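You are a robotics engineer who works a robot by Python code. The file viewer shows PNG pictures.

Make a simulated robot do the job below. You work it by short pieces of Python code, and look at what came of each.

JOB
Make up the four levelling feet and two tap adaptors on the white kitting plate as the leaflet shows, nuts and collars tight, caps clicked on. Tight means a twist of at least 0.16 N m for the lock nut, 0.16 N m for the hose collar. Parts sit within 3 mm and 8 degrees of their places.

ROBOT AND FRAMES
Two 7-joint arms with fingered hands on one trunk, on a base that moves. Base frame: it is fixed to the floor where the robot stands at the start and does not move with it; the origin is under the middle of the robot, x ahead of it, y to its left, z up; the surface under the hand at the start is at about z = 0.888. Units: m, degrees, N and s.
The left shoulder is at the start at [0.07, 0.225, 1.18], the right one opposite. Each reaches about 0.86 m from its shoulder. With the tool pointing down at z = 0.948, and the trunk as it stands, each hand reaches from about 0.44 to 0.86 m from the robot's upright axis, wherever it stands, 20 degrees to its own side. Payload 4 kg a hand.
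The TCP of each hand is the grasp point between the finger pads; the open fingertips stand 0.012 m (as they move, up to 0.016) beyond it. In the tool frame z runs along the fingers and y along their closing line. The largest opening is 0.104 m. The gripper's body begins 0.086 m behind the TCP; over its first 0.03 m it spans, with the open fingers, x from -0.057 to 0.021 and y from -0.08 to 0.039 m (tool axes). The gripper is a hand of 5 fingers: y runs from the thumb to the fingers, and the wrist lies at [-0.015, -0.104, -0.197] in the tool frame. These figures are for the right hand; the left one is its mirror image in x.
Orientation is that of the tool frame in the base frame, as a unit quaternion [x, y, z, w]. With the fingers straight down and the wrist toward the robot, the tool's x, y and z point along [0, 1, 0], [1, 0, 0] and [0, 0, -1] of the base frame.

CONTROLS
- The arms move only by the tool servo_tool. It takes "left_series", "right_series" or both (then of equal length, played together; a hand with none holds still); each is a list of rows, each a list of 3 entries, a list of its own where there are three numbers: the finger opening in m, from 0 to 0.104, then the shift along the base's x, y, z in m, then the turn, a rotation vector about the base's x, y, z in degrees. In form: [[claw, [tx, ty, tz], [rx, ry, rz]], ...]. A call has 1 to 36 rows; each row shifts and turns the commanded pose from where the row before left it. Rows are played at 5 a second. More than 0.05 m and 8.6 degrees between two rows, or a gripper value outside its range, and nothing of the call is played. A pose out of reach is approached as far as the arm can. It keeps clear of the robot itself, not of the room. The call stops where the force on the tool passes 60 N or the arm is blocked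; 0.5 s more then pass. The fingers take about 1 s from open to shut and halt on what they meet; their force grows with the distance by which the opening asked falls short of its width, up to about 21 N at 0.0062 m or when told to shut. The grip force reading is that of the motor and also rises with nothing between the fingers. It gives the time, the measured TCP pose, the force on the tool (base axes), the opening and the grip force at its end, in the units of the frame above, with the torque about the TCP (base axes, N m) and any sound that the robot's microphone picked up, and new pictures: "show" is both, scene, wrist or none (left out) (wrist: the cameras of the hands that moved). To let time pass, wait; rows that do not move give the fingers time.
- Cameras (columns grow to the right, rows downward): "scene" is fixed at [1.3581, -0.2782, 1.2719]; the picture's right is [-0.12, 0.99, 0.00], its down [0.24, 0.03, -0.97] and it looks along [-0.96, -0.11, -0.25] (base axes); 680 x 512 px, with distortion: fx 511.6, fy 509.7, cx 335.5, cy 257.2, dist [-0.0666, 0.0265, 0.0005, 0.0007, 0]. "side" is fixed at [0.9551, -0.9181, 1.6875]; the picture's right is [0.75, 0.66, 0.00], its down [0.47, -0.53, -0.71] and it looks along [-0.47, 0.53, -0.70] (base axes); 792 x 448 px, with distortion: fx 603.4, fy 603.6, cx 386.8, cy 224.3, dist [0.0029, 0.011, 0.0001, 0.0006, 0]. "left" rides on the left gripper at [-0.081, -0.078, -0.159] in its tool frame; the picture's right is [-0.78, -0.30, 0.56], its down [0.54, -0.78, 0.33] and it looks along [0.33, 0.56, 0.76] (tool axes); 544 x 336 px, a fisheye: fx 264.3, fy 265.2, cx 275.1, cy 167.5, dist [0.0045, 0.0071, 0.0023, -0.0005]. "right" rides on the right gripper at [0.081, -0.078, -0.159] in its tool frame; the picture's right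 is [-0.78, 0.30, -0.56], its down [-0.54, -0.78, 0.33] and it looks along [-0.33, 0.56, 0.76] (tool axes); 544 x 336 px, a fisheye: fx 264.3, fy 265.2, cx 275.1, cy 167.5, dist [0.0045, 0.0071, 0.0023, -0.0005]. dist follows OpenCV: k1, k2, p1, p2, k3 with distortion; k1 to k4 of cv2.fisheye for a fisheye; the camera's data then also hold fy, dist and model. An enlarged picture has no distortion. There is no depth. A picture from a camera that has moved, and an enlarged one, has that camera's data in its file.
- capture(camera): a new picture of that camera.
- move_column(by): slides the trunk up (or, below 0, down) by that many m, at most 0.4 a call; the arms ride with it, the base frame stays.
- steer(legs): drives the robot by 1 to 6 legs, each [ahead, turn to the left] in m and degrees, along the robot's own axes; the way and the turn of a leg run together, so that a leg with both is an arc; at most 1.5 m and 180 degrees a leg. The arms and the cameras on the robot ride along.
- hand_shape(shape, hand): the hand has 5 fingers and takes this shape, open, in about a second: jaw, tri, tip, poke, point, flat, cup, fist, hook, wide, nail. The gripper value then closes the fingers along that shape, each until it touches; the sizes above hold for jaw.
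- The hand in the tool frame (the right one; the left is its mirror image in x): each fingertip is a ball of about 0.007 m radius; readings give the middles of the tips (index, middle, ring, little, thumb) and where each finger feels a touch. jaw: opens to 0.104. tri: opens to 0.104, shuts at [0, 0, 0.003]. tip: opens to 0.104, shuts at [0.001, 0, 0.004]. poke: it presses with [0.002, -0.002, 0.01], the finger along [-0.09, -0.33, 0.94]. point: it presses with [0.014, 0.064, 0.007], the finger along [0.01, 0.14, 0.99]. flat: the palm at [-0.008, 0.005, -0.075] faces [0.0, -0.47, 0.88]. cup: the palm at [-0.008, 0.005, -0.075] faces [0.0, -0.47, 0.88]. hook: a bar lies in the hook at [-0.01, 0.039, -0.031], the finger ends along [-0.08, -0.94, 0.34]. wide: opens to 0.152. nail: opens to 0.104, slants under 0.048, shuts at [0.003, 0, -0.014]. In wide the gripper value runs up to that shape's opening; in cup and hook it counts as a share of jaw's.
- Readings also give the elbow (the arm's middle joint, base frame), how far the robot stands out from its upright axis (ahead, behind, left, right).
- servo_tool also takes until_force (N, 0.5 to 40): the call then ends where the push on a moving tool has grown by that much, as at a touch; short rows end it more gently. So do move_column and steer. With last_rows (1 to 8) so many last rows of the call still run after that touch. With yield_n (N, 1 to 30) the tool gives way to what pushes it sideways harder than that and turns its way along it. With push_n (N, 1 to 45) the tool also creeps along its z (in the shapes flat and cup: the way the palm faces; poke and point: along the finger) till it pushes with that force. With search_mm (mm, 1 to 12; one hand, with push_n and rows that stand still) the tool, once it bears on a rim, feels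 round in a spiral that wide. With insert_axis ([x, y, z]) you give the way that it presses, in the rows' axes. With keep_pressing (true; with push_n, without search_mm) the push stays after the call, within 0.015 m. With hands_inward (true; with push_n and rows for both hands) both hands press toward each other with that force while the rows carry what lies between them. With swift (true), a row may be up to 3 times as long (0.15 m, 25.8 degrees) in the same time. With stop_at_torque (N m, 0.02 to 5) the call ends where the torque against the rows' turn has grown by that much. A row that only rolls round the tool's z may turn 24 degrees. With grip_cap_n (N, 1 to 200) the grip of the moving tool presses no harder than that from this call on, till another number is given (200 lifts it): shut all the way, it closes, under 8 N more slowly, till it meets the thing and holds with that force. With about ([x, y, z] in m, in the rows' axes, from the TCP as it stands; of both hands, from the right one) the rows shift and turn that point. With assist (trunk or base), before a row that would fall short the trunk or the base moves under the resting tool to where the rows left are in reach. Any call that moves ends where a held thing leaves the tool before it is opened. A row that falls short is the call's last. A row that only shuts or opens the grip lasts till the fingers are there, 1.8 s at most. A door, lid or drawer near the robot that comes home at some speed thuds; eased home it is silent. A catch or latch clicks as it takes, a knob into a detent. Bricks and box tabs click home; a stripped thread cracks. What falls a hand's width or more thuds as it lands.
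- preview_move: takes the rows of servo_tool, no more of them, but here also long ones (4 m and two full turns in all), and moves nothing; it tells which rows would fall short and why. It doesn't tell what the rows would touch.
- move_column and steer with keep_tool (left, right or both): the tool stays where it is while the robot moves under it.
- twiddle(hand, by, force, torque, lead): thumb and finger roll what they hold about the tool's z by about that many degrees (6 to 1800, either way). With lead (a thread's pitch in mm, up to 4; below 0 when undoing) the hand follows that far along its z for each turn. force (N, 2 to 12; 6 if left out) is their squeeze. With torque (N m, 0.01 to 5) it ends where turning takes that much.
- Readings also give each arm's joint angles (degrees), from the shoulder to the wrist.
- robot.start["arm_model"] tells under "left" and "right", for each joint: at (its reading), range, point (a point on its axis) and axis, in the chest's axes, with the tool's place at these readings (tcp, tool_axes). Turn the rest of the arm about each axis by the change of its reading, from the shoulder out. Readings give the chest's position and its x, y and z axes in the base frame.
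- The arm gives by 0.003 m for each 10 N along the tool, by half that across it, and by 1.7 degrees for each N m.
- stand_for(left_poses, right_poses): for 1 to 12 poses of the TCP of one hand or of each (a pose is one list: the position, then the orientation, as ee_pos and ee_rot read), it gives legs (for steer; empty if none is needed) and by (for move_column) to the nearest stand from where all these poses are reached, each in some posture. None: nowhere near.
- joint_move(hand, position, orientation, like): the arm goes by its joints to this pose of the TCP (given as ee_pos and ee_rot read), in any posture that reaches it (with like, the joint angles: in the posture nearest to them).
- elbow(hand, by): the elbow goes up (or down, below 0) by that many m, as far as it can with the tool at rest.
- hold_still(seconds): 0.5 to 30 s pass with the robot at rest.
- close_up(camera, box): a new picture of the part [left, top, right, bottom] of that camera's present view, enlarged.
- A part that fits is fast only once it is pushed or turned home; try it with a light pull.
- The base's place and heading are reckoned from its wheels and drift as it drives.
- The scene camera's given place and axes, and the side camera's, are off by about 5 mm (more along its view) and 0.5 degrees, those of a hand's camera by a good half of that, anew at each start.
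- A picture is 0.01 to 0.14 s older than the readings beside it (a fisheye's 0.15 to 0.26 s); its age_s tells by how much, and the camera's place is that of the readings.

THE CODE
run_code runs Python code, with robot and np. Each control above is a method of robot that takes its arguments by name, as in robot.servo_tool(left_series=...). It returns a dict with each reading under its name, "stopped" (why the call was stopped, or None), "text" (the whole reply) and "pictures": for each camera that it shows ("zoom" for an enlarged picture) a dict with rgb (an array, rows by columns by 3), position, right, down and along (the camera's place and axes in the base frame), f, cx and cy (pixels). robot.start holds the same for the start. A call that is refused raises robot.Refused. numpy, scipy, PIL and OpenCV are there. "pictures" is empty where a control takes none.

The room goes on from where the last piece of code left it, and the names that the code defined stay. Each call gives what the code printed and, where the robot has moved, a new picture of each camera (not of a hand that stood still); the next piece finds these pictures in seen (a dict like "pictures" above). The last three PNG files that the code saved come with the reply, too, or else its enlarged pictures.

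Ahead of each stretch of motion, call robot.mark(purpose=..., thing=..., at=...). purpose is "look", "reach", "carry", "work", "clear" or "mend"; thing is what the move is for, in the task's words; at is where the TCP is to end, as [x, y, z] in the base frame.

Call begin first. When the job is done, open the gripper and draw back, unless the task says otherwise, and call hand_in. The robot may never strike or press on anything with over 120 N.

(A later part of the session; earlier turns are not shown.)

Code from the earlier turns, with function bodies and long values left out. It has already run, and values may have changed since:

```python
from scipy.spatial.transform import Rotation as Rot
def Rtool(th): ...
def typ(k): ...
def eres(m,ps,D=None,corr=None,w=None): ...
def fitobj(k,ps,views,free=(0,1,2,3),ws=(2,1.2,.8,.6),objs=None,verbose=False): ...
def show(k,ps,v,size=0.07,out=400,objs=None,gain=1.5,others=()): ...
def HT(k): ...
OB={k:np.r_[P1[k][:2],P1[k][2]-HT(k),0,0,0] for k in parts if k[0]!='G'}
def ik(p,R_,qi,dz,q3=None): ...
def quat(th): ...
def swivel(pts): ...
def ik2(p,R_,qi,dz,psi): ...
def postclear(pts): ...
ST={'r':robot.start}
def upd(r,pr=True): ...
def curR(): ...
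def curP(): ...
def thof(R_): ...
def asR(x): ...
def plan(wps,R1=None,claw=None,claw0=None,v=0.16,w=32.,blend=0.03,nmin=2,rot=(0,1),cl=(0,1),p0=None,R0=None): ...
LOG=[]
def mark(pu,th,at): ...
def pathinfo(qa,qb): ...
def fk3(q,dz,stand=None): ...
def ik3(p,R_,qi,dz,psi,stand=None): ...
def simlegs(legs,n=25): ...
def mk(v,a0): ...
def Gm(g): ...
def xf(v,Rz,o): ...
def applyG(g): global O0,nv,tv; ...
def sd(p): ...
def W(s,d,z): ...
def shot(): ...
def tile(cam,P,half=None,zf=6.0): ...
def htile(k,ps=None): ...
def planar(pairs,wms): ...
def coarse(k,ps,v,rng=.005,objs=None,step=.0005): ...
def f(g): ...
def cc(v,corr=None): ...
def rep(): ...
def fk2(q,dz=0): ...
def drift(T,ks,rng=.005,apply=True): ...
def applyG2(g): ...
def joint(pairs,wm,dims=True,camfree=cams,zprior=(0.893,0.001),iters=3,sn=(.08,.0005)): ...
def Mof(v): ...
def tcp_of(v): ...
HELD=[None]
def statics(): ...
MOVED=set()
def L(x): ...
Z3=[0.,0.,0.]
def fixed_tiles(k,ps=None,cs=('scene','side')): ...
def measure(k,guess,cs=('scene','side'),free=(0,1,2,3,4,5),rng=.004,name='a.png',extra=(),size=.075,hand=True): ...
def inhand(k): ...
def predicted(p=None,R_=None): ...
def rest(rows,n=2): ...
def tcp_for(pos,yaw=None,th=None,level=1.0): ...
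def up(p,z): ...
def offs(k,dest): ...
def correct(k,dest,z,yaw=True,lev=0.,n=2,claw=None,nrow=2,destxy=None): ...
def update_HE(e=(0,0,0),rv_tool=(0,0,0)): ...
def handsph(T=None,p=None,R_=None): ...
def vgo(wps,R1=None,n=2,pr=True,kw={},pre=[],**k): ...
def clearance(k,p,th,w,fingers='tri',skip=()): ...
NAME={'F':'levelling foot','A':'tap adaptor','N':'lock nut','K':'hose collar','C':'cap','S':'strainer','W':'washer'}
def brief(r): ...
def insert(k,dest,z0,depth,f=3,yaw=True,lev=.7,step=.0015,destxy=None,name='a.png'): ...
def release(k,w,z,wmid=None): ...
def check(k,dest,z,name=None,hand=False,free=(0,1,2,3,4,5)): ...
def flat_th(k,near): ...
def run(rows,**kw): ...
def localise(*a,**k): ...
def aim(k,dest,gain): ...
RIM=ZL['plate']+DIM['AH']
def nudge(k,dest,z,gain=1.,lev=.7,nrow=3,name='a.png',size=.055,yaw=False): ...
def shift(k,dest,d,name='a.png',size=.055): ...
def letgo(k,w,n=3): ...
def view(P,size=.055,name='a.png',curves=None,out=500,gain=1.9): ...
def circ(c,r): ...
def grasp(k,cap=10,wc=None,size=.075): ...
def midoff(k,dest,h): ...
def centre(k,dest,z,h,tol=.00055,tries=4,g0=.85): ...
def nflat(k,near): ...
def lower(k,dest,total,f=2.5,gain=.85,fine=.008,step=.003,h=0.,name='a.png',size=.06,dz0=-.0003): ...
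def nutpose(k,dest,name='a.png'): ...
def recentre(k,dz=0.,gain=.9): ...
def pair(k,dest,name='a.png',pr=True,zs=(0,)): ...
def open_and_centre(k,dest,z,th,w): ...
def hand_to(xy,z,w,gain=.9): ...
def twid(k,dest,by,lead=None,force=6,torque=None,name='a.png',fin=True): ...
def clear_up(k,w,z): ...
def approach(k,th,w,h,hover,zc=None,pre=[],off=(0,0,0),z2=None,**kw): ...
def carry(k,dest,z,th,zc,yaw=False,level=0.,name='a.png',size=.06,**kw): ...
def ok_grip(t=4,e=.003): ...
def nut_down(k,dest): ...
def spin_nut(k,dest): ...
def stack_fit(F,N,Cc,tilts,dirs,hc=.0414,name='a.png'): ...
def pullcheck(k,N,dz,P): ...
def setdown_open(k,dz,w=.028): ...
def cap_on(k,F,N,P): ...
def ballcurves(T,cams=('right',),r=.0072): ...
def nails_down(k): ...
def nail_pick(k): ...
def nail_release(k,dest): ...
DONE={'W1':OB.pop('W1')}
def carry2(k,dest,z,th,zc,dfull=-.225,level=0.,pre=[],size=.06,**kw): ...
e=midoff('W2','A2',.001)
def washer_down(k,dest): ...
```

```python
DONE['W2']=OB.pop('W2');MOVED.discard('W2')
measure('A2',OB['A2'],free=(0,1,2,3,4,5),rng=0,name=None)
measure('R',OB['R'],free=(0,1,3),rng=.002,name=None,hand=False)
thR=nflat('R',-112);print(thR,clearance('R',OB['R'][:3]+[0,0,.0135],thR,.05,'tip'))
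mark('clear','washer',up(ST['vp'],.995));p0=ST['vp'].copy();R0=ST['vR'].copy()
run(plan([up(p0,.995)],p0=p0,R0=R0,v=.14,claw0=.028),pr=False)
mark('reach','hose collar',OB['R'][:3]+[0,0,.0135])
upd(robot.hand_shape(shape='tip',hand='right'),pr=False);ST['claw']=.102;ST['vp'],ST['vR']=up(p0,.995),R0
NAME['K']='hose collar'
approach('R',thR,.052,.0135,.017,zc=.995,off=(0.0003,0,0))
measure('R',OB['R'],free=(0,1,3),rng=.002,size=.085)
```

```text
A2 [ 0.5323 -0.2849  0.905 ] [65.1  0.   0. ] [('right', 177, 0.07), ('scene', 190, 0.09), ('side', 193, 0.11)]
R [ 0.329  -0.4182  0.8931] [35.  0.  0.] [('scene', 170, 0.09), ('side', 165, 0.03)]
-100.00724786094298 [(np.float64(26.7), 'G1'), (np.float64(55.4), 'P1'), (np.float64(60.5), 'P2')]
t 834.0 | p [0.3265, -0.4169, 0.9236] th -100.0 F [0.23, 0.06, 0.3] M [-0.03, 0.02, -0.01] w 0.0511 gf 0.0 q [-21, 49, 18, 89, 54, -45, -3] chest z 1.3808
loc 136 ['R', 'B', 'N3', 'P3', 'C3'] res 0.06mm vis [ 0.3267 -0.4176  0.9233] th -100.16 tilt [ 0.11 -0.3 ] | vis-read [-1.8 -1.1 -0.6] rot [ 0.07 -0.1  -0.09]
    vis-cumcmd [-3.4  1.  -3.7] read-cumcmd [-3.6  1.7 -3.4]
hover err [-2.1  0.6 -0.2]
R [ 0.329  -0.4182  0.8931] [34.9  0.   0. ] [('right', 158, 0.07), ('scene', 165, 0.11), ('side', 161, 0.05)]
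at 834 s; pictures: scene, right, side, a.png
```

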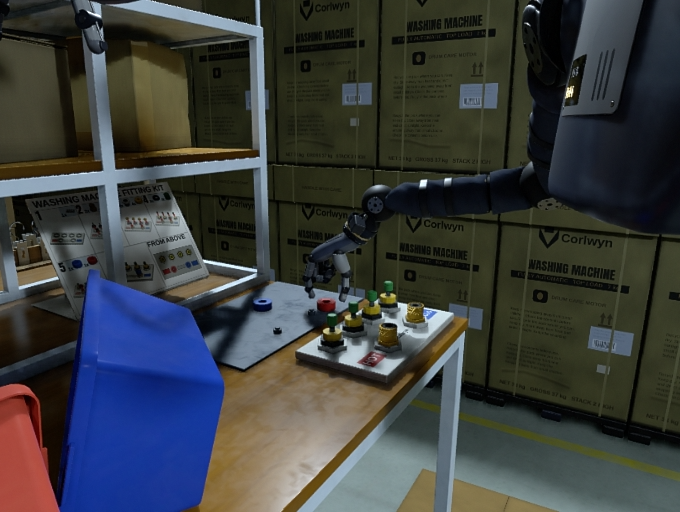

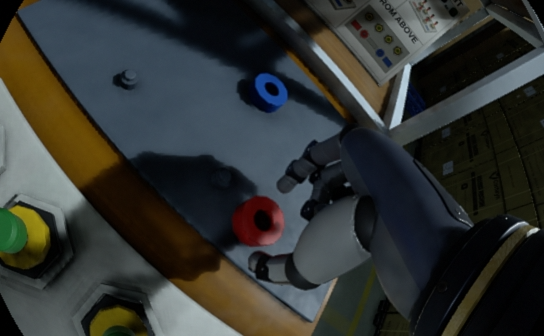

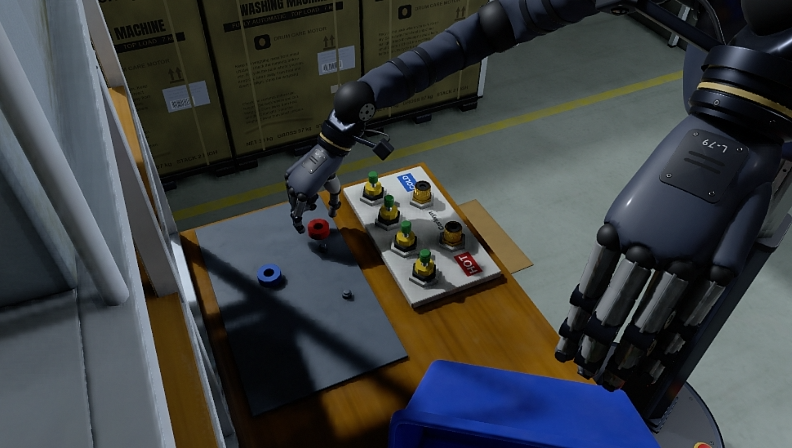

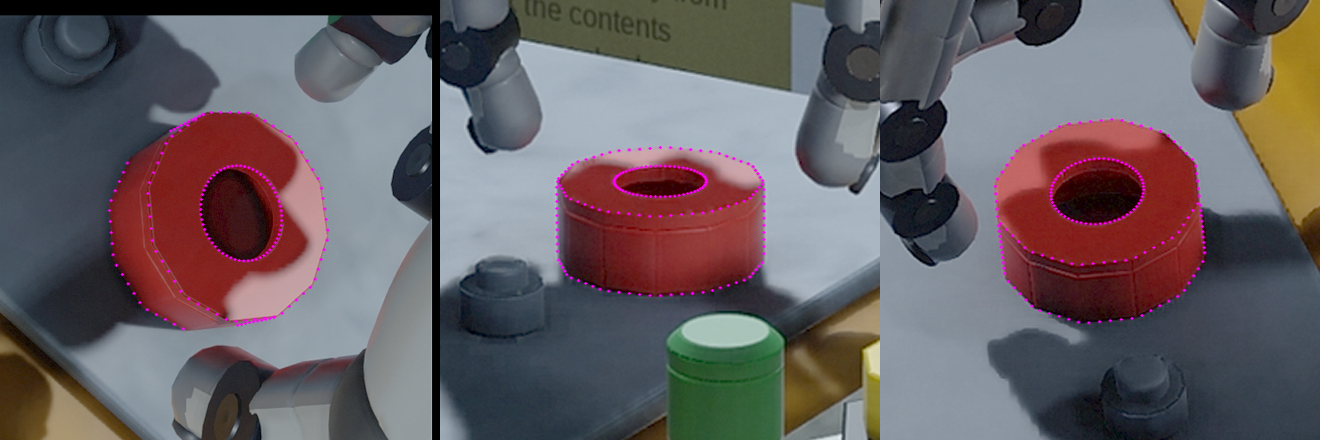

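```python
ST['he']=ST['he']*.5
grasp('R',cap=9,size=.085);ok_grip(t=4,e=.003)
carry2('R','A2',RIM+.004,-92,.994,dfull=-.205,size=.075,v=.17)
```

```text
t 836.4 | p [0.3302, -0.4186, 0.9076] th -100.0 F [-0.02, -0.07, -0.07] M [0.01, -0.03, 0.01] w 0.035 gf 8.3 q [-20, 47, 16, 87, 53, -43, -4] chest z 1.3808
   > right_touch: [[-0.0007, 0.019, 0.0036], -, -, -, [0.0001, -0.0203, 0.003]]
[[0.0004, 0.0233, 0.0039], [-0.0091, -0.0039, -0.0515], [-0.0249, -0.0077, -0.06], [-0.0352, -0.0077, -0.0657], [0.0005, -0.024, 0.003]]
loc 137 ['B', 'P3', 'N3', 'F4'] res 0.08mm vis [ 0.3293 -0.4181  0.9069] th -100.22 tilt [-0.16 -0.32] | vis-read [-0.1 -0.9  0.9] rot [ 0.08  0.18 -0.08]
    vis-cumcmd [-2.5  1.  -3.4] read-cumcmd [-1.6  0.5 -2.6]
grasp err [0.6 0.1 0.3]
R [ 0.3296 -0.4181  0.8938] [34.9  0.2 -0.7] [('right', 124, 0.08), ('scene', 144, 0.11), ('side', 137, 0.15)]
in hand: pos [ 0.3 -0.2 13.1] axis [-0.7  0.7]
t 840.1 | p [0.5328, -0.285, 0.9602] th -91.7 F [-0.2, -0.14, -0.19] M [0.02, -0.02, -0.01] w 0.0349 gf 9.1 q [-48, 28, 21, 134, 29, -53, 10] chest z 1.3808
   > right_touch: [[-0.0001, 0.0189, 0.0039], -, -, -, [-0.0002, -0.0193, 0.0029]]
loc 138 ['A2', 'Q2', 'N4', 'N3', 'P4', 'A1', 'C4', 'F3', 'C3'] res 0.07mm vis [ 0.5331 -0.2855  0.959 ] th -91.94 tilt [0.29 0.36] | vis-read [-1.6 -1.2 -1.1] rot [ 0.23 -0.16 -0.07]
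    vis-cumcmd [-1.5  0.5 -3.7] read-cumcmd [-1.8  1.  -2.5]
R [ 0.5327 -0.2851  0.9461] [43.1  0.7 -0. ] [('right', 125, 0.06), ('scene', 148, 0.07), ('side', 98, 0.11)]
in hand: pos [-0.5 -0.3 12.9] axis [0.3 0.4]
offset to A2 xy mm [ 0.32 -0.18] z 0.9461 yaw -22.0 tilt [ 0.7 -0. ]
at 840 s; pictures: scene, right, side, a.png
```

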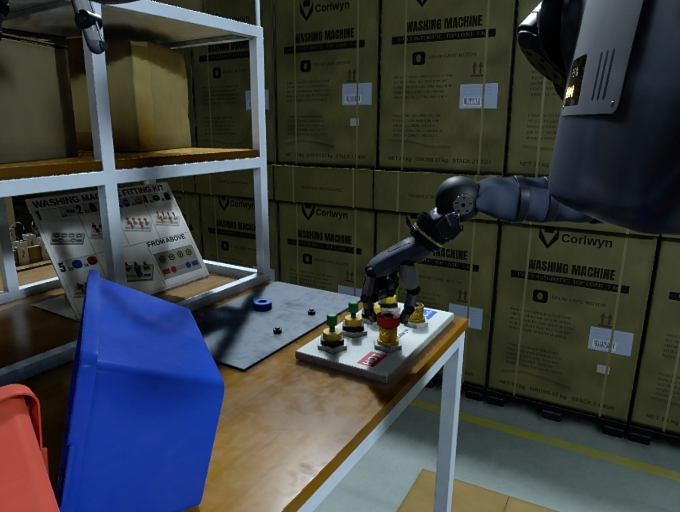

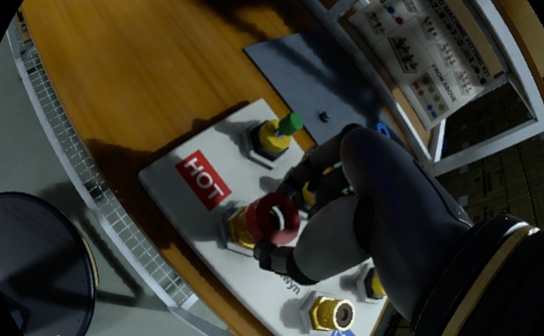

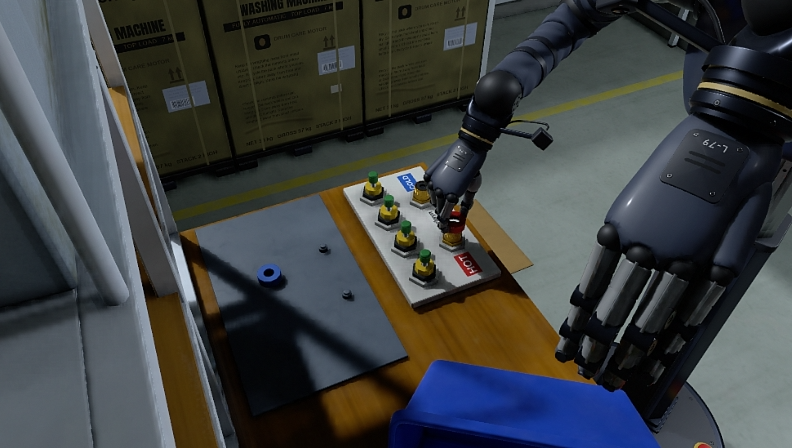

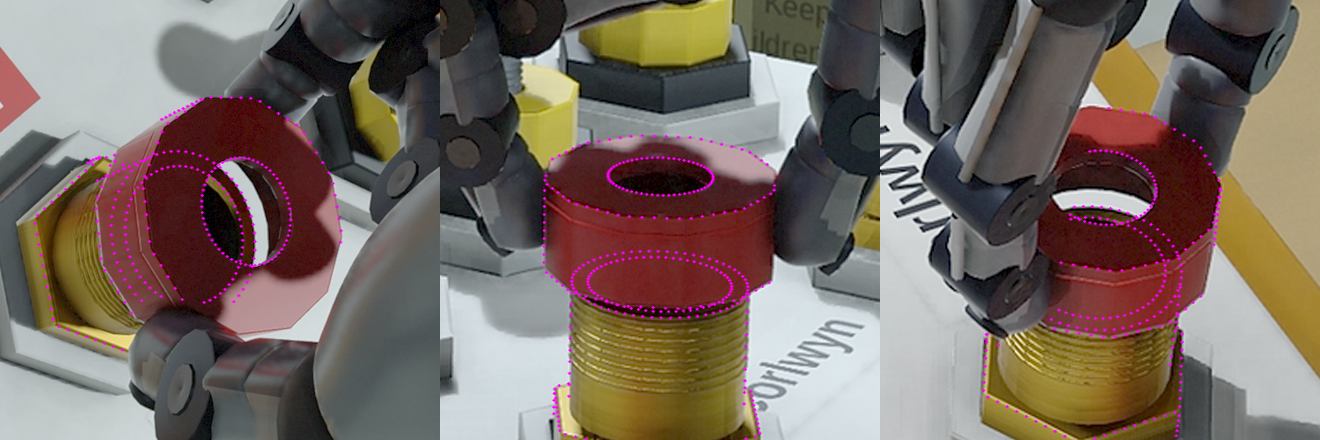

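```python
mark('carry','hose collar',ST['vp']-[0,0,.012])
lower('R','A2',.017,f=3,gain=.7,dz0=-.0008,fine=.0098,step=.002,size=.075)
print('below rim %.2f'%((RIM-OB['R'][2])*1e3))
```

```text
t 842.9 | p [0.533, -0.2845, 0.9467] th -91.8 F [-0.3, -0.2, 0.6] M [-0.01, 0.01, -0.03] w 0.0357 gf 8.9 q [-48, 28, 20, 132, 28, -52, 9] chest z 1.3808
   > right_touch: [[-0.0003, 0.0188, 0.0034], -, -, -, [-0.001, -0.0196, 0.003]]
   > stopped in row 12 (right hand): the force on the tool changed by as much as was asked; the commanded pose now lies on the row's line, as far along as the tool got
loc 139 ['A2', 'Q2', 'N4', 'N3', 'P4', 'A1', 'C4', 'F3', 'Q1'] res 0.06mm vis [ 0.533  -0.2862  0.9474] th -91.89 tilt [0.21 0.21] | vis-read [-1.8 -1.1 -0.8] rot [ 0.11  0.02 -0.04]
    vis-cumcmd [0. 0. 0.] read-cumcmd [ 0.   1.7 -0.7]
R [ 0.5325 -0.2854  0.935 ] [43.8  0.1 -0.1] [('right', 125, 0.04), ('scene', 149, 0.08), ('side', 97, 0.07)]
in hand: pos [-0.5 -0.7 12.4] axis [ 0.1 -0.1]
offset to A2 xy mm [ 0.16 -0.56] z 0.9350 yaw -21.3 tilt [ 0.1 -0.1]
below rim 7.30
at 843 s; pictures: scene, right, side, a.png
```

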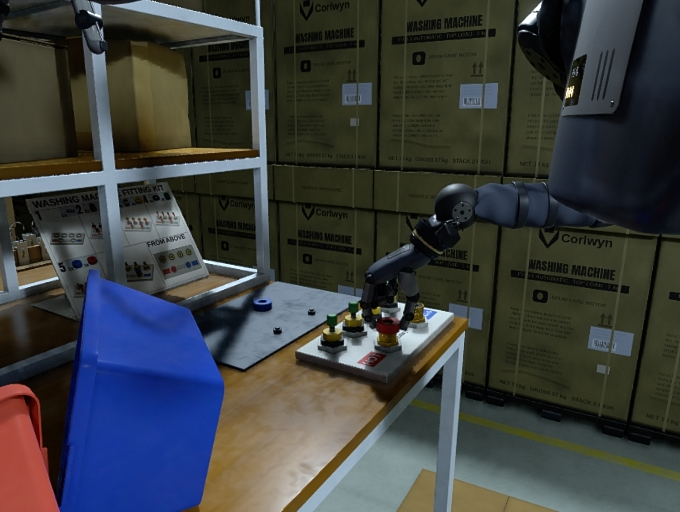

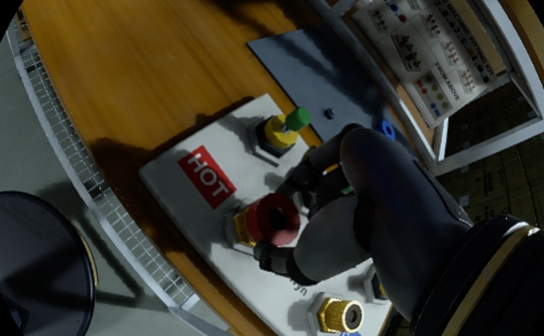

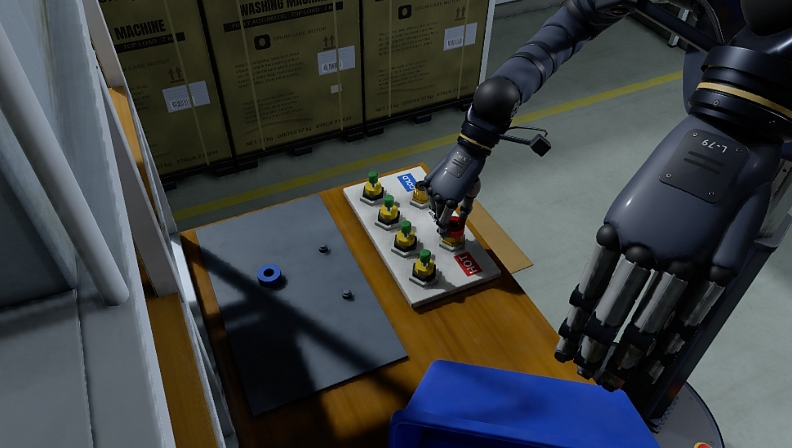

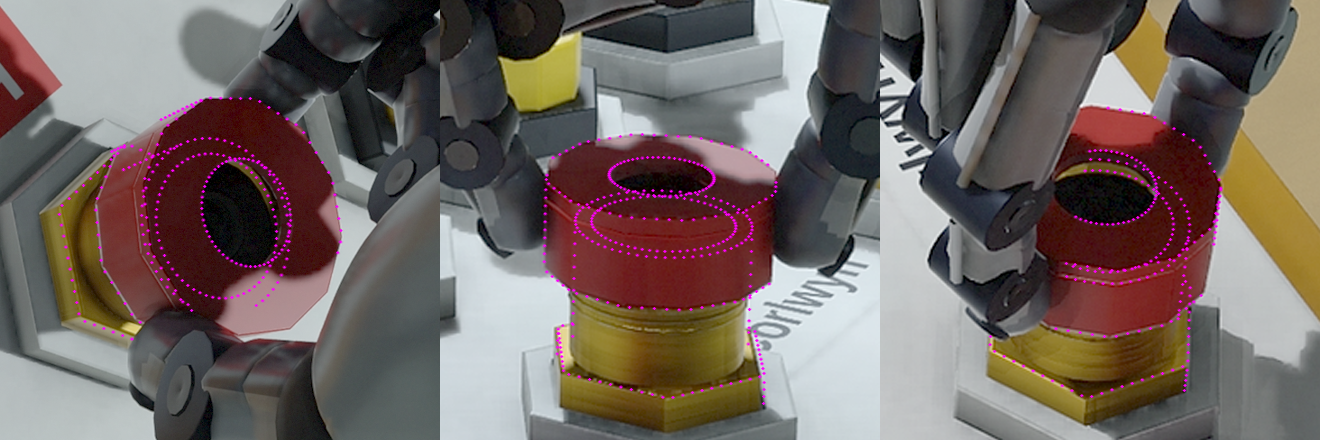

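```python
r=twid('R','A2',720,lead=2.0,torque=.1,fin=False)
print('below rim %.2f'%((RIM-OB['R'][2])*1e3), ST['vp'])
```

```text
t 884.8 | p [0.5307, -0.2859, 0.9432] th -91.8 F [-0.3, -1.0, -0.4] M [-0.02, 0.01, 0.0] w 0.0407 gf 0.0 q [-47, 28, 20, 132, 28, -51, 9] chest z 1.3808
   > fingers rolled: 720.0
   > strokes: 21
loc 140 ['A2', 'Q2', 'N3', 'N4', 'P4', 'A1', 'C4', 'F3', 'Q1'] res 0.07mm vis [ 0.5319 -0.2857  0.9433] th -91.92 tilt [0.25 0.31] | vis-read [-0.4 -1.1 -0.9] rot [ 0.03 -0.07  0.03]
    vis-cumcmd [0. 0. 0.] read-cumcmd [-1.2 -0.2 -0.1]
R [ 0.5327 -0.2849  0.9301] [49.4  0.1 -0.1] [('right', 148, 0.04), ('scene', 161, 0.06), ('side', 97, 0.07)]
sank 4.94 mm; yaw change (mod) 5.7
offset to A2 xy mm [ 0.35 -0.02] z 0.9301 yaw -15.7 tilt [ 0.1 -0.1]
in hand: pos [ 0.7 -0.8 13.2] axis [ 0.1 -0.3]
below rim 12.23 [ 0.5319 -0.2857  0.9433]
at 885 s; pictures: scene, right, side, a.png
```

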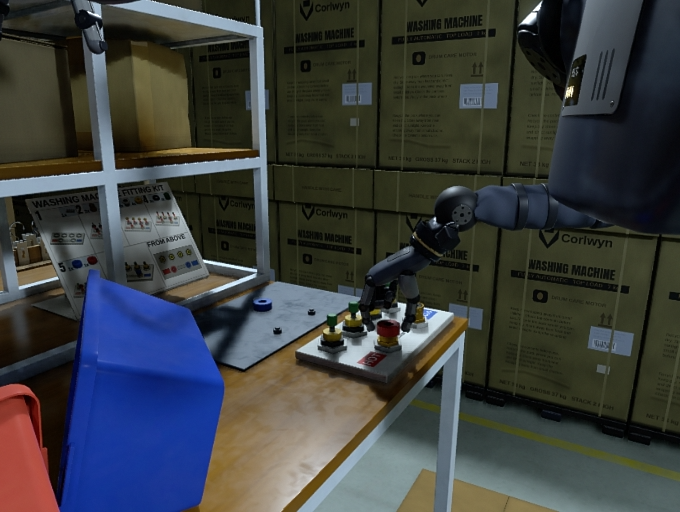

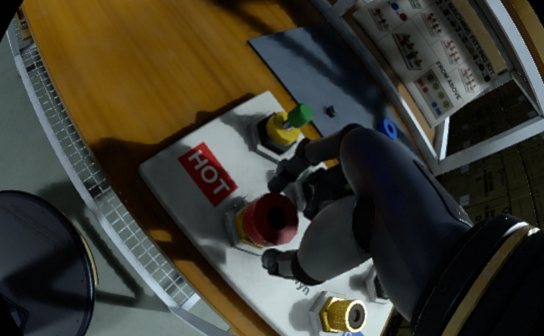

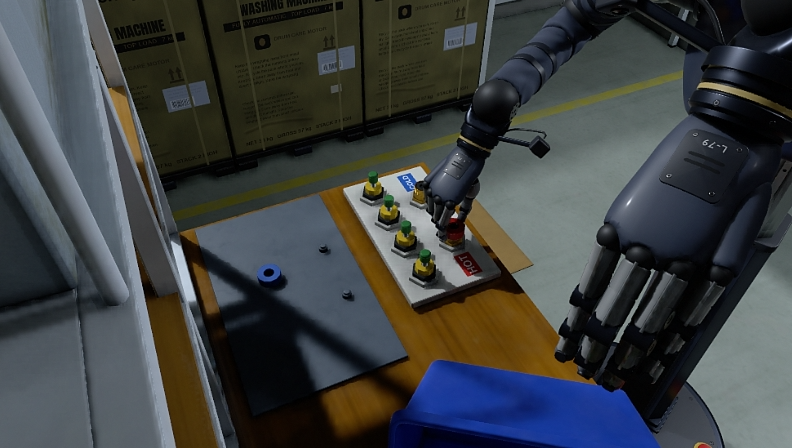

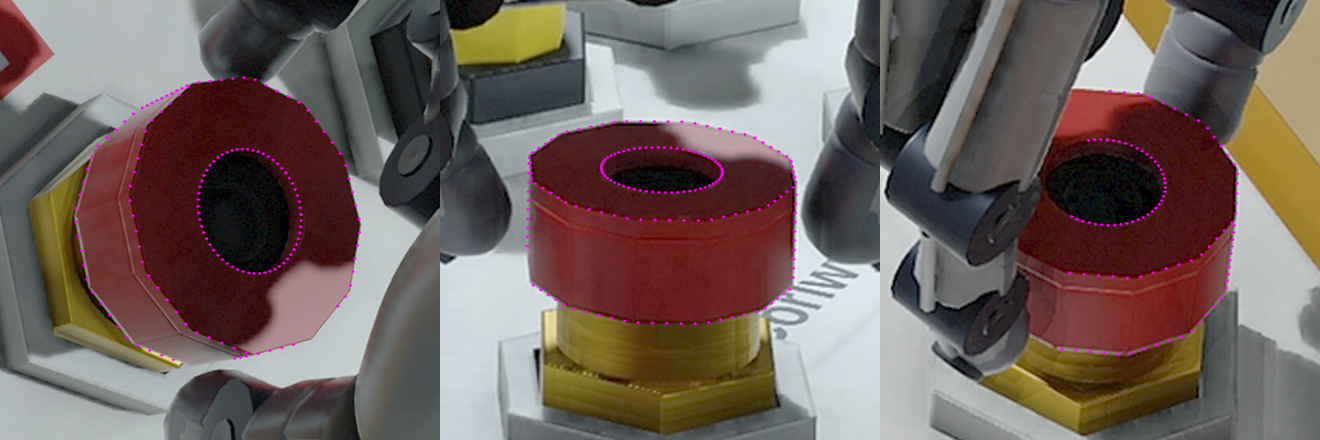

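```python
r=twid('R','A2',200,lead=2.5,torque=.1,fin=False)
print('below rim %.2f'%((RIM-OB['R'][2])*1e3), ST['vp'])
```

```text
t 893.6 | p [0.5309, -0.2862, 0.9427] th -91.7 F [-0.23, 1.06, 0.29] M [-0.04, 0.01, -0.02] w 0.0439 gf 0.1 q [-47, 28, 20, 131, 28, -51, 9] chest z 1.3808
   > fingers rolled: 102.0
   > strokes: 3
   > stopped: the twist at the wrist rose to the torque asked for
loc 141 ['A2', 'Q2', 'N4', 'N3', 'P4', 'A1', 'C4', 'F3', 'Q1'] res 0.07mm vis [ 0.5322 -0.2863  0.9426] th -91.87 tilt [0.25 0.31] | vis-read [-0.4 -1.3 -1.1] rot [ 0.05 -0.06  0.06]
    vis-cumcmd [0. 0. 0.] read-cumcmd [-1.3  0.1  0.1]
R [ 0.5326 -0.2856  0.9296] [48.9  0.1 -0.1] [('right', 136, 0.04), ('scene', 163, 0.06), ('side', 110, 0.05)]
sank 0.47 mm; yaw change (mod) 29.4
offset to A2 xy mm [ 0.21 -0.71] z 0.9296 yaw -16.3 tilt [ 0.1 -0.1]
in hand: pos [ 0.3 -0.7 13. ] axis [ 0.1 -0.3]
below rim 12.70 [ 0.5322 -0.2863  0.9426]
at 894 s; pictures: scene, right, side, a.png
```

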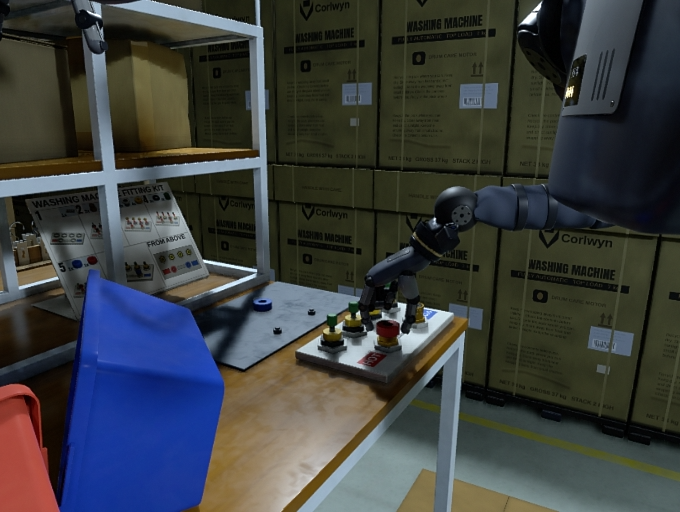

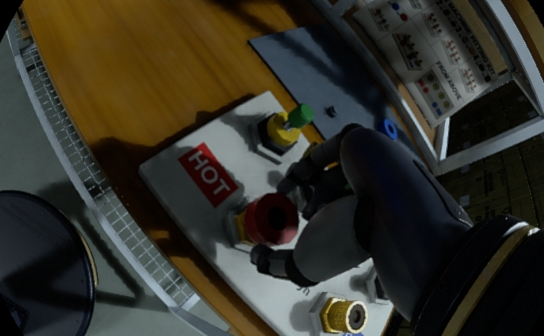

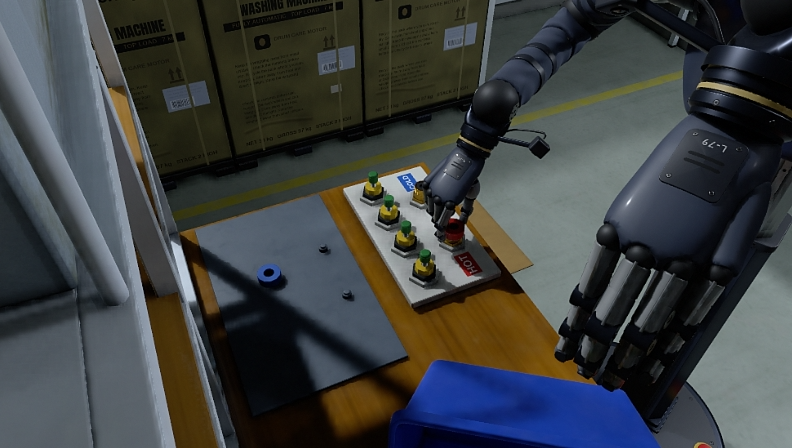

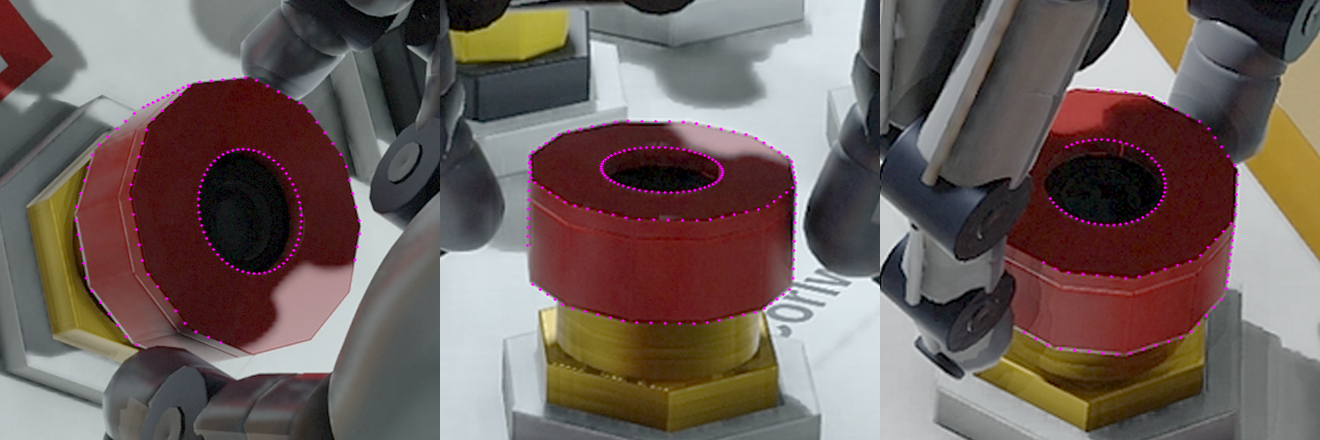

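```python
def wrist_tight(k,dest,near,h=.0122,w=.046,tq=.22,nrow=14):
    th=nflat(k,near);tg=OB[k][:3]+[0,0,h]-Rtool(th)@[.0003,0,0]
    mark('work',NAME[typ(k)],tg)
    vgo([tg],th,claw=w,v=.05,nmin=2,pr=False);localise();e=ST['vp']-tg;print('err',(e*1e3).round(1),'th',th)
    if np.linalg.norm(e[:2])>.0014: hand_to(tg[:2],tg[2],w,gain=.75);print('err',((ST['vp']-tg)*1e3).round(1))
    r=run([[0.,Z3,Z3]]*2,grip_cap_n=200);m0=r['right_moment'][2]
    r=run([[0.,Z3,[0,0,-2.5]]]*nrow+[[0.,Z3,Z3]]*2,stop_at_torque=tq);print('Mz',m0,r['right_moment'][2])
    MOVED.add(k);MOVED.add(dest);localise();MOVED.discard(dest)
    y0=OB[k][3]-OB[dest][3]
    measure(dest,OB[dest],rng=0,name=None);nutpose(k,dest);print('rel yaw change %.1f'%((np.degrees(OB[k][3]-OB[dest][3]-y0)+15)%30-15),'over base %.2f'%((OB[k][2]-OB[dest][2])*1e3));return r
measure('A2',OB['A2'],rng=0,name=None)
r=wrist_tight('R','A2',-88)
```

```text
A2 [ 0.5327 -0.2857  0.9049] [66.3 -0.5 -0.4] [('right', 19, 0.02), ('scene', 53, 0.1), ('side', 27, 0.2)]
loc 142 ['A2', 'Q2', 'N4', 'A1', 'P4', 'C4', 'N3', 'F3', 'Q1'] res 0.06mm vis [ 0.5331 -0.2861  0.9426] th -86.39 tilt [-0.13 -0.24] | vis-read [-1.  -1.2 -0.7] rot [ 0.08  0.05 -0.21]
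    vis-cumcmd [ 0.8 -0.5  0.8] read-cumcmd [ 1.  -0.5  0.7]
err [ 0.8 -0.5  0.8] th -86.14043101369919
t 896.4 | p [0.5334, -0.2859, 0.9423] th -86.2 F [0.02, 0.31, -0.19] M [0.01, -0.02, 0.01] w 0.0323 gf 21.3 q [-49, 32, 20, 130, 32, -47, 5] chest z 1.3808
   > right_touch: [[-0.0008, 0.0188, 0.0027], -, -, -, [0.0002, -0.0192, 0.0033]]
t 898.6 | p [0.5338, -0.2845, 0.9425] th -97.9 F [1.1, 0.4, -0.5] M [-0.01, -0.03, 0.25] w 0.0317 gf 20.9 q [-46, 22, 19, 133, 21, -53, 13] chest z 1.3808
   > right_touch: [[0.0004, 0.0188, 0.003], -, -, -, [-0.0023, -0.0185, 0.0025]]
   > stopped in row 6 (right hand): the torque grew by the amount asked; the commanded pose is now the measured one
Mz 0.01 0.25
loc 143 ['Q2', 'N4', 'N3', 'P4', 'A1', 'C4', 'Q1', 'F3', 'P1'] res 0.06mm vis [ 0.5341 -0.2856  0.9425] th -98.46 tilt [ 0.11 -0.39] | vis-read [-0.6 -1.6 -1.2] rot [ 0.08 -0.03 -0.34]
    vis-cumcmd [0. 0. 0.] read-cumcmd [-0.3  1.1  0. ]
A2 [ 0.5331 -0.2852  0.9053] [62.1 -0.2 -1.6] [('right', 19, 0.03), ('scene', 53, 0.06), ('side', 25, 0.12)]
R [ 0.5323 -0.2852  0.9299] [45.4  0.1 -1. ] [('right', 130, 0.05), ('scene', 152, 0.05), ('side', 102, 0.06)]
sank -0.33 mm; yaw change (mod) 26.6
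offset to A2 xy mm [-0.72 -0.02] z 0.9299 yaw -16.6 tilt [ 0.1 -1. ]
in hand: pos [-1.8 -0.2 12.5] axis [-0.8  0.7]
rel yaw change 0.8 over base 24.64
at 899 s; pictures: scene, right, side, a.png
```

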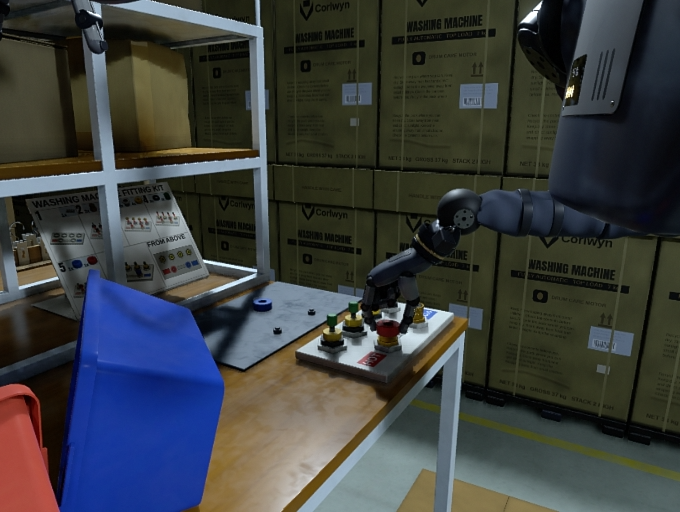

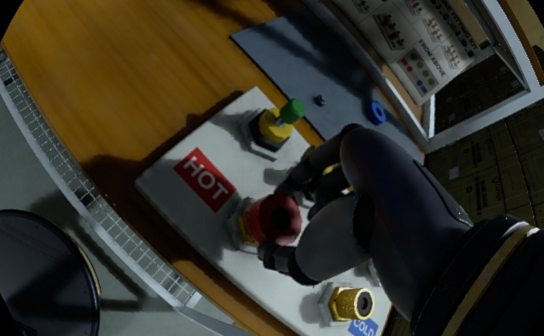

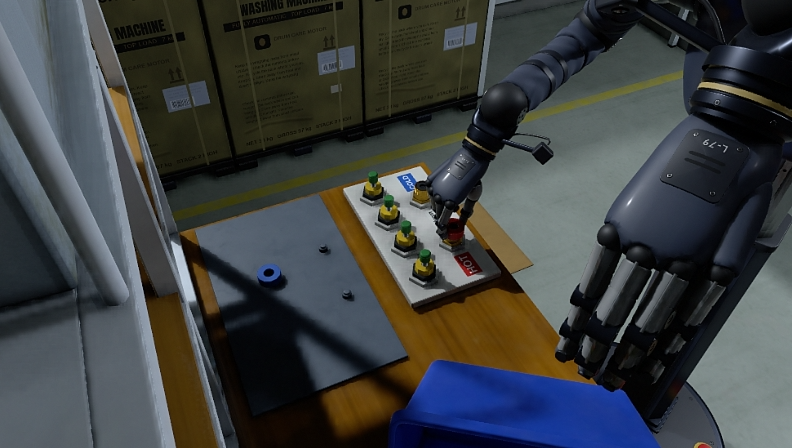

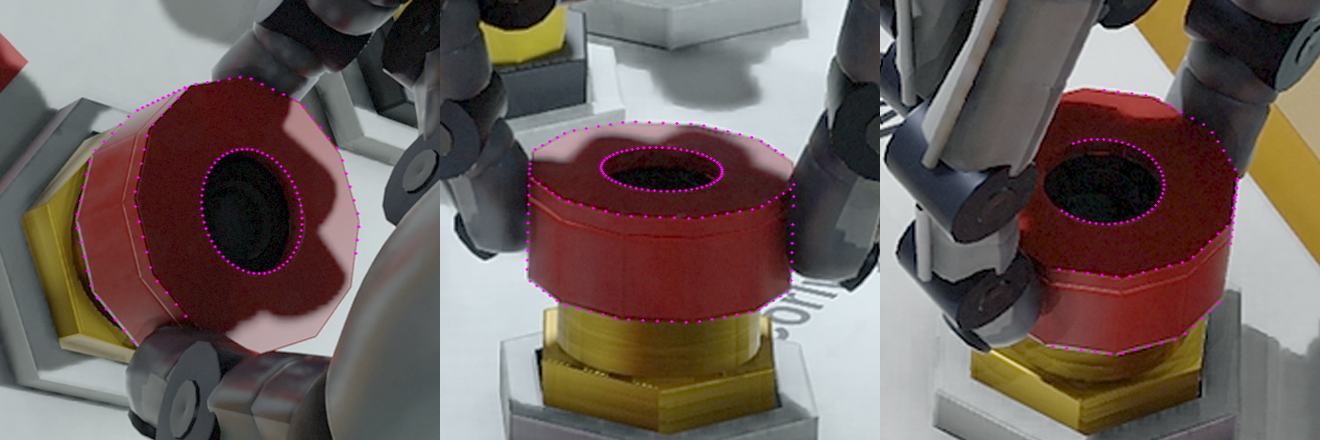

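```python
measure('B',OB['B'],free=(0,1,3),rng=.002,name=None,hand=False)
thB=nflat('B',-112);print(thB,clearance('B',OB['B'][:3]+[0,0,.0135],thB,.052,'tip'))
mark('clear','hose collar',up(ST['vp'],.99));p0=ST['vp'].copy();R0=ST['vR'].copy()
run([[.048,Z3,Z3]]*2+[[.048,[0,0,.002],Z3]],pr=False,grip_cap_n=10);HELD[0]=None;MOVED.discard('R')
ST['vp'],ST['vR']=p0+[0,0,.002],R0
approach('B',thB,.052,.0135,.017,zc=.992,off=(0.0003,0,0))
for r_ in LOG:
    if 'clock' in r_ and 485<r_['clock']<536:
        print(r_['clock'],r_['right_ee_pos'],round(thof(Rot.from_quat(r_['right_ee_rot']).as_matrix()),1),'w',r_['right_grip_width'],'gf',r_['right_finger_force'],'M',r_['right_moment'],r_['stopped'])
measure('A2',OB['A2'],rng=0,name=None,hand=False);measure('R',OB['R'],rng=0,name=None,hand=False)
measure('B',OB['B'],free=(0,1,3),rng=.002,size=.085)
```

```text
B [ 0.3467 -0.5505  0.8931] [-2.3  0.   0. ] [('scene', 165, 0.1), ('side', 169, 0.04)]
-107.30032128228606 [(np.float64(54.7), 'G1'), (np.float64(75.2), 'rail'), (np.float64(97.9), 'G2')]
t 904.7 | p [0.346, -0.5485, 0.9231] th -107.2 F [0.11, 0.35, 0.0] M [0.0, 0.01, 0.0] w 0.0515 gf 0.0 q [12, 40, 4, 71, 35, -53, 3] chest z 1.3808
loc 144 ['B'] res 0.06mm vis [ 0.346  -0.5485  0.9241] th -106.72 tilt [-0.4   0.12] | vis-read [-0.5 -1.3  0.6] rot [0.1  0.35 0.69]
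    vis-cumcmd [-0.4  1.9  0.6] read-cumcmd [-0.4  1.9 -0.5]
hover err [-0.4  1.9  0.6]
496.4 [0.4773, -0.3478, 0.9479] -113.2 w 0.0047 gf 3.7 M [0.01, 0.01, -0.03] the grip shut on nothing
500.0 [0.4784, -0.3472, 0.9334] -113.8 w 0.0366 gf 0.0 M [0.02, 0.01, -0.02] None
531.4 [0.477, -0.3471, 0.9348] -93.4 w 0.0499 gf 0.1 M [-0.03, 0.04, -0.03] the twist at the wrist rose to the torque asked for
532.6 [0.478, -0.3459, 0.9849] -93.6 w 0.0496 gf 0.0 M [-0.02, -0.04, -0.01] None
A2 [ 0.5332 -0.2853  0.9049] [61.8 -1.  -1.6] [('scene', 53, 0.09), ('side', 34, 0.1)]
R [ 0.5328 -0.2852  0.9297] [46.  -0.1 -0.3] [('scene', 164, 0.06), ('side', 165, 0.06)]
B [ 0.3467 -0.5505  0.8931] [-2.5  0.   0. ] [('right', 159, 0.09), ('scene', 165, 0.1), ('side', 161, 0.06)]
at 905 s; pictures: scene, right, side, a.png
```

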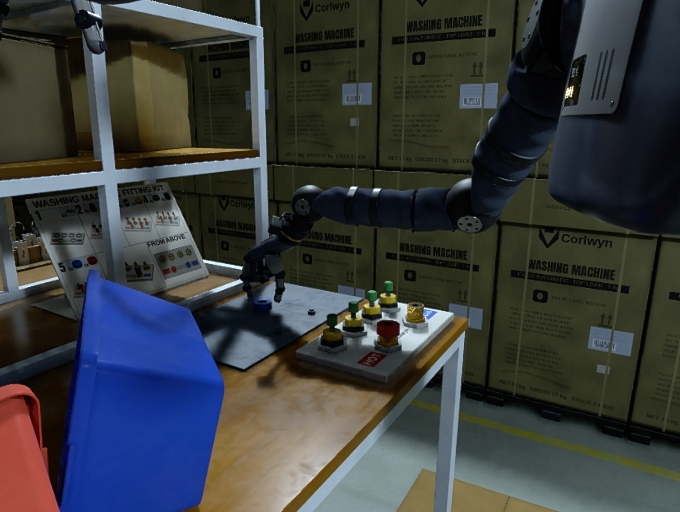

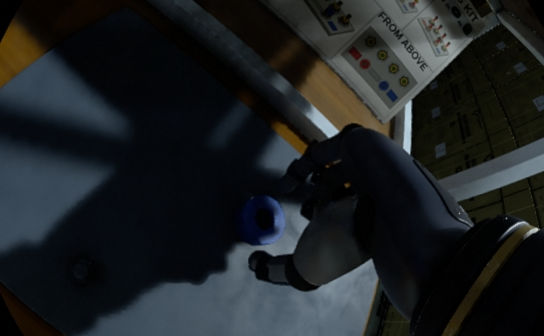

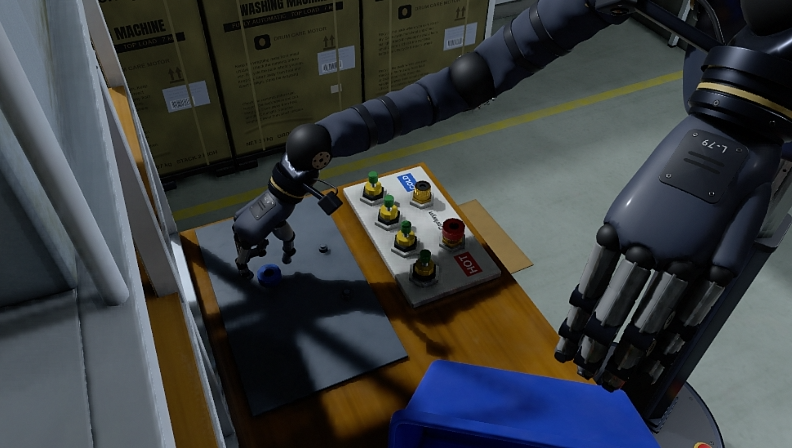

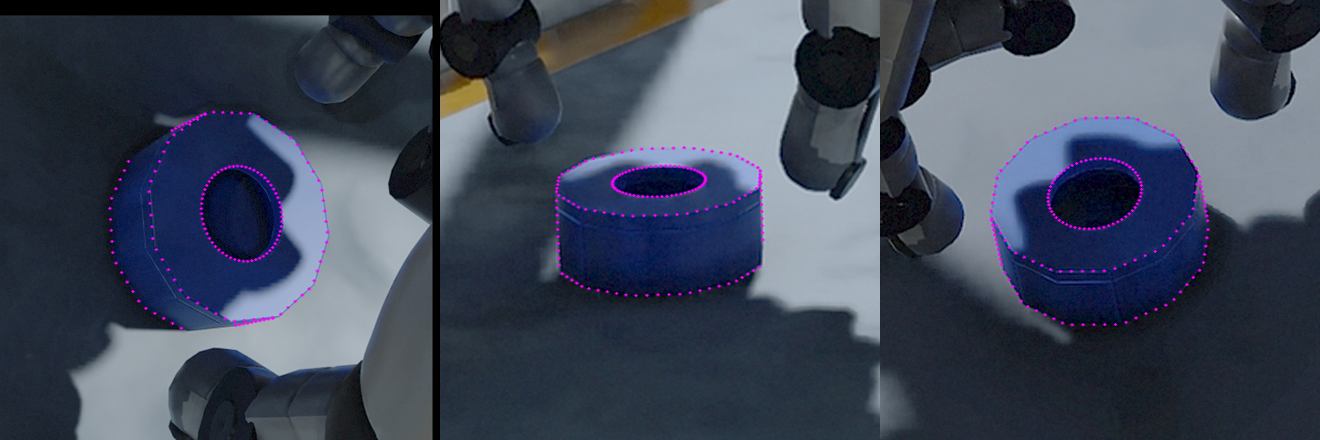

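```python
OB['A2'][4:]=0;OB['A2'][:2]=OB['R'][:2]
ST['vR']=Rtool(-107.2)
grasp('B',cap=9,size=.085);ok_grip(t=4,e=.003)
carry2('B','A1',RIM+.004,-103,.994,dfull=-.205,size=.075,v=.17)
```

```text
t 906.9 | p [0.3456, -0.5503, 0.9062] th -107.2 F [-0.17, -0.02, 0.15] M [0.0, 0.02, 0.01] w 0.0354 gf 8.9 q [13, 38, 3, 68, 35, -50, 2] chest z 1.3808
   > right_touch: [[-0.0004, 0.0188, 0.0042], -, -, -, [-0.0003, -0.0198, 0.0034]]
[[-0.0001, 0.0239, 0.0045], [-0.0078, -0.0026, -0.0494], [-0.0243, -0.0063, -0.0584], [-0.0359, -0.0079, -0.0642], [-0.0004, -0.0241, 0.003]]
loc 145 [] res 0.00mm vis [ 0.3465 -0.5498  0.907 ] th -107.46 tilt [-0.07  0.03] | vis-read [0. 0. 0.] rot [0. 0. 0.]
    vis-cumcmd [-0.2  1.9  0.8] read-cumcmd [-1.1  1.5  0. ]
grasp err [0.1 0.6 0.4]
B [ 0.3467 -0.5505  0.893 ] [-8.5  0.5 -0.3] [('right', 93, 0.19), ('scene', 141, 0.15), ('side', 139, 0.1)]
in hand: pos [ 0.4  0.5 14. ] axis [-0.2  0.6]
t 911.0 | p [0.4225, -0.2368, 0.9591] th -102.9 F [0.26, 0.37, -0.25] M [-0.02, -0.01, 0.03] w 0.0347 gf 8.3 q [-52, 19, 42, 125, 46, -52, -7] chest z 1.3815
   > right_touch: [[-0.0007, 0.0186, 0.0041], -, -, -, [0.0009, -0.0196, 0.0031]]
loc 146 ['A1', 'Q1', 'N2', 'N1', 'P2', 'C1', 'R', 'N3', 'F2'] res 0.12mm vis [ 0.4223 -0.2376  0.9584] th -102.86 tilt [ 0.25 -0.09] | vis-read [-2.1 -1.4 -1.1] rot [ 0.1  -0.17 -0.07]
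    vis-cumcmd [-1.2 -0.1 -1.1] read-cumcmd [-1.   0.7 -0.4]
B [ 0.4229 -0.2372  0.9447] [ 2.4 -0.3  0.1] [('right', 128, 0.08), ('scene', 152, 0.07), ('side', 133, 0.11)]
in hand: pos [ 0.5 -0.6 13.6] axis [ 0.3 -0.3]
offset to A1 xy mm [-0.55 -0.98] z 0.9447 yaw -3.4 tilt [-0.3  0.1]
at 911 s; pictures: scene, right, side, a.png
```

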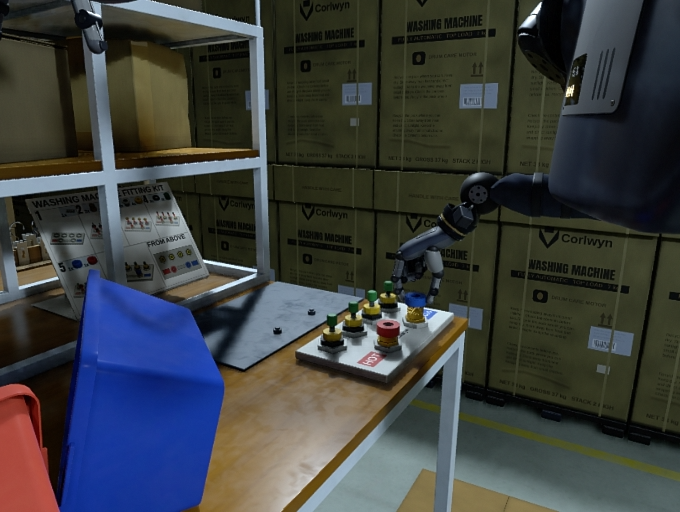

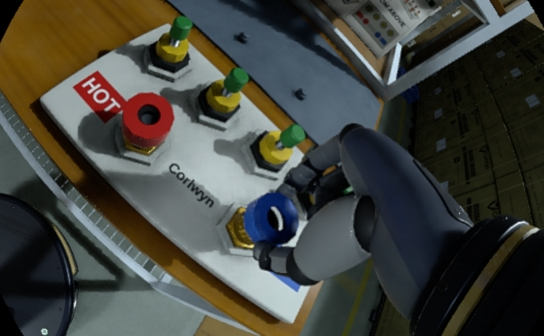

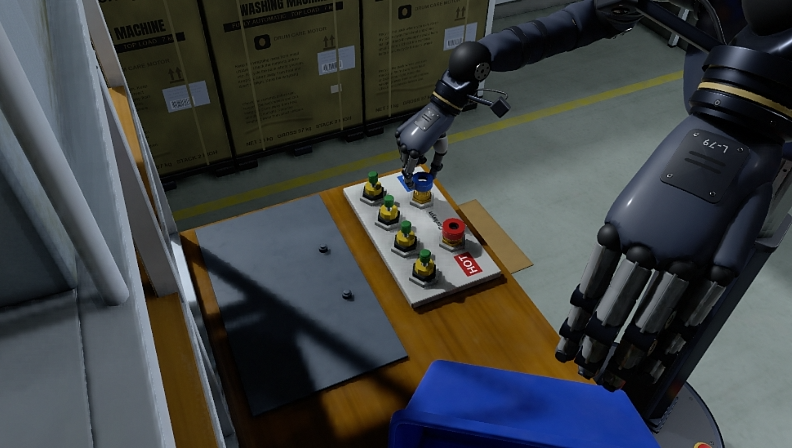

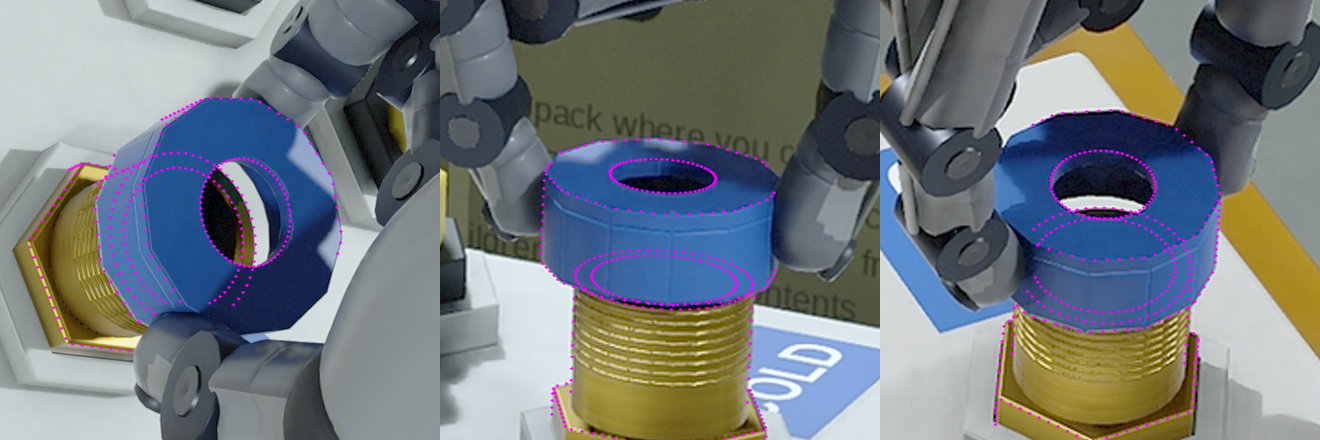

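```python
mark('carry','hose collar',ST['vp']-[0,0,.010])
lower('B','A1',.0135,f=3,gain=.85,dz0=-.0002,fine=.0098,step=.002,size=.075)
print('below rim %.2f'%((RIM-OB['B'][2])*1e3))
```

```text
t 913.8 | p [0.4235, -0.2365, 0.9484] th -102.9 F [-0.8, 0.3, 0.5] M [0.0, 0.01, -0.01] w 0.0349 gf 8.4 q [-51, 19, 40, 124, 46, -50, -7] chest z 1.3815
   > right_touch: [[-0.0008, 0.0188, 0.0021], -, -, -, [0.0004, -0.0193, 0.0034]]
   > stopped in row 11 (right hand): the force on the tool changed by as much as was asked; the commanded pose now lies on the row's line, as far along as the tool got
loc 147 ['A1', 'Q1', 'N2', 'N1', 'P2', 'C1', 'R', 'N3', 'F2'] res 0.11mm vis [ 0.4234 -0.2368  0.9483] th -102.91 tilt [ 0.23 -0.18] | vis-read [-1.2 -0.1 -2.1] rot [-0.03 -0.2  -0.05]
    vis-cumcmd [0. 0. 0.] read-cumcmd [0.1 0.3 0.1]
B [ 0.4236 -0.2362  0.935 ] [ 2.3 -0.2  0. ] [('right', 127, 0.08), ('scene', 149, 0.13), ('side', 135, 0.07)]
in hand: pos [ 0.  -0.6 13.3] axis [ 0.2 -0.1]
offset to A1 xy mm [ 0.16 -0.03] z 0.9350 yaw -3.6 tilt [-0.2  0. ]
below rim 7.34
at 914 s; pictures: scene, right, side, a.png
```

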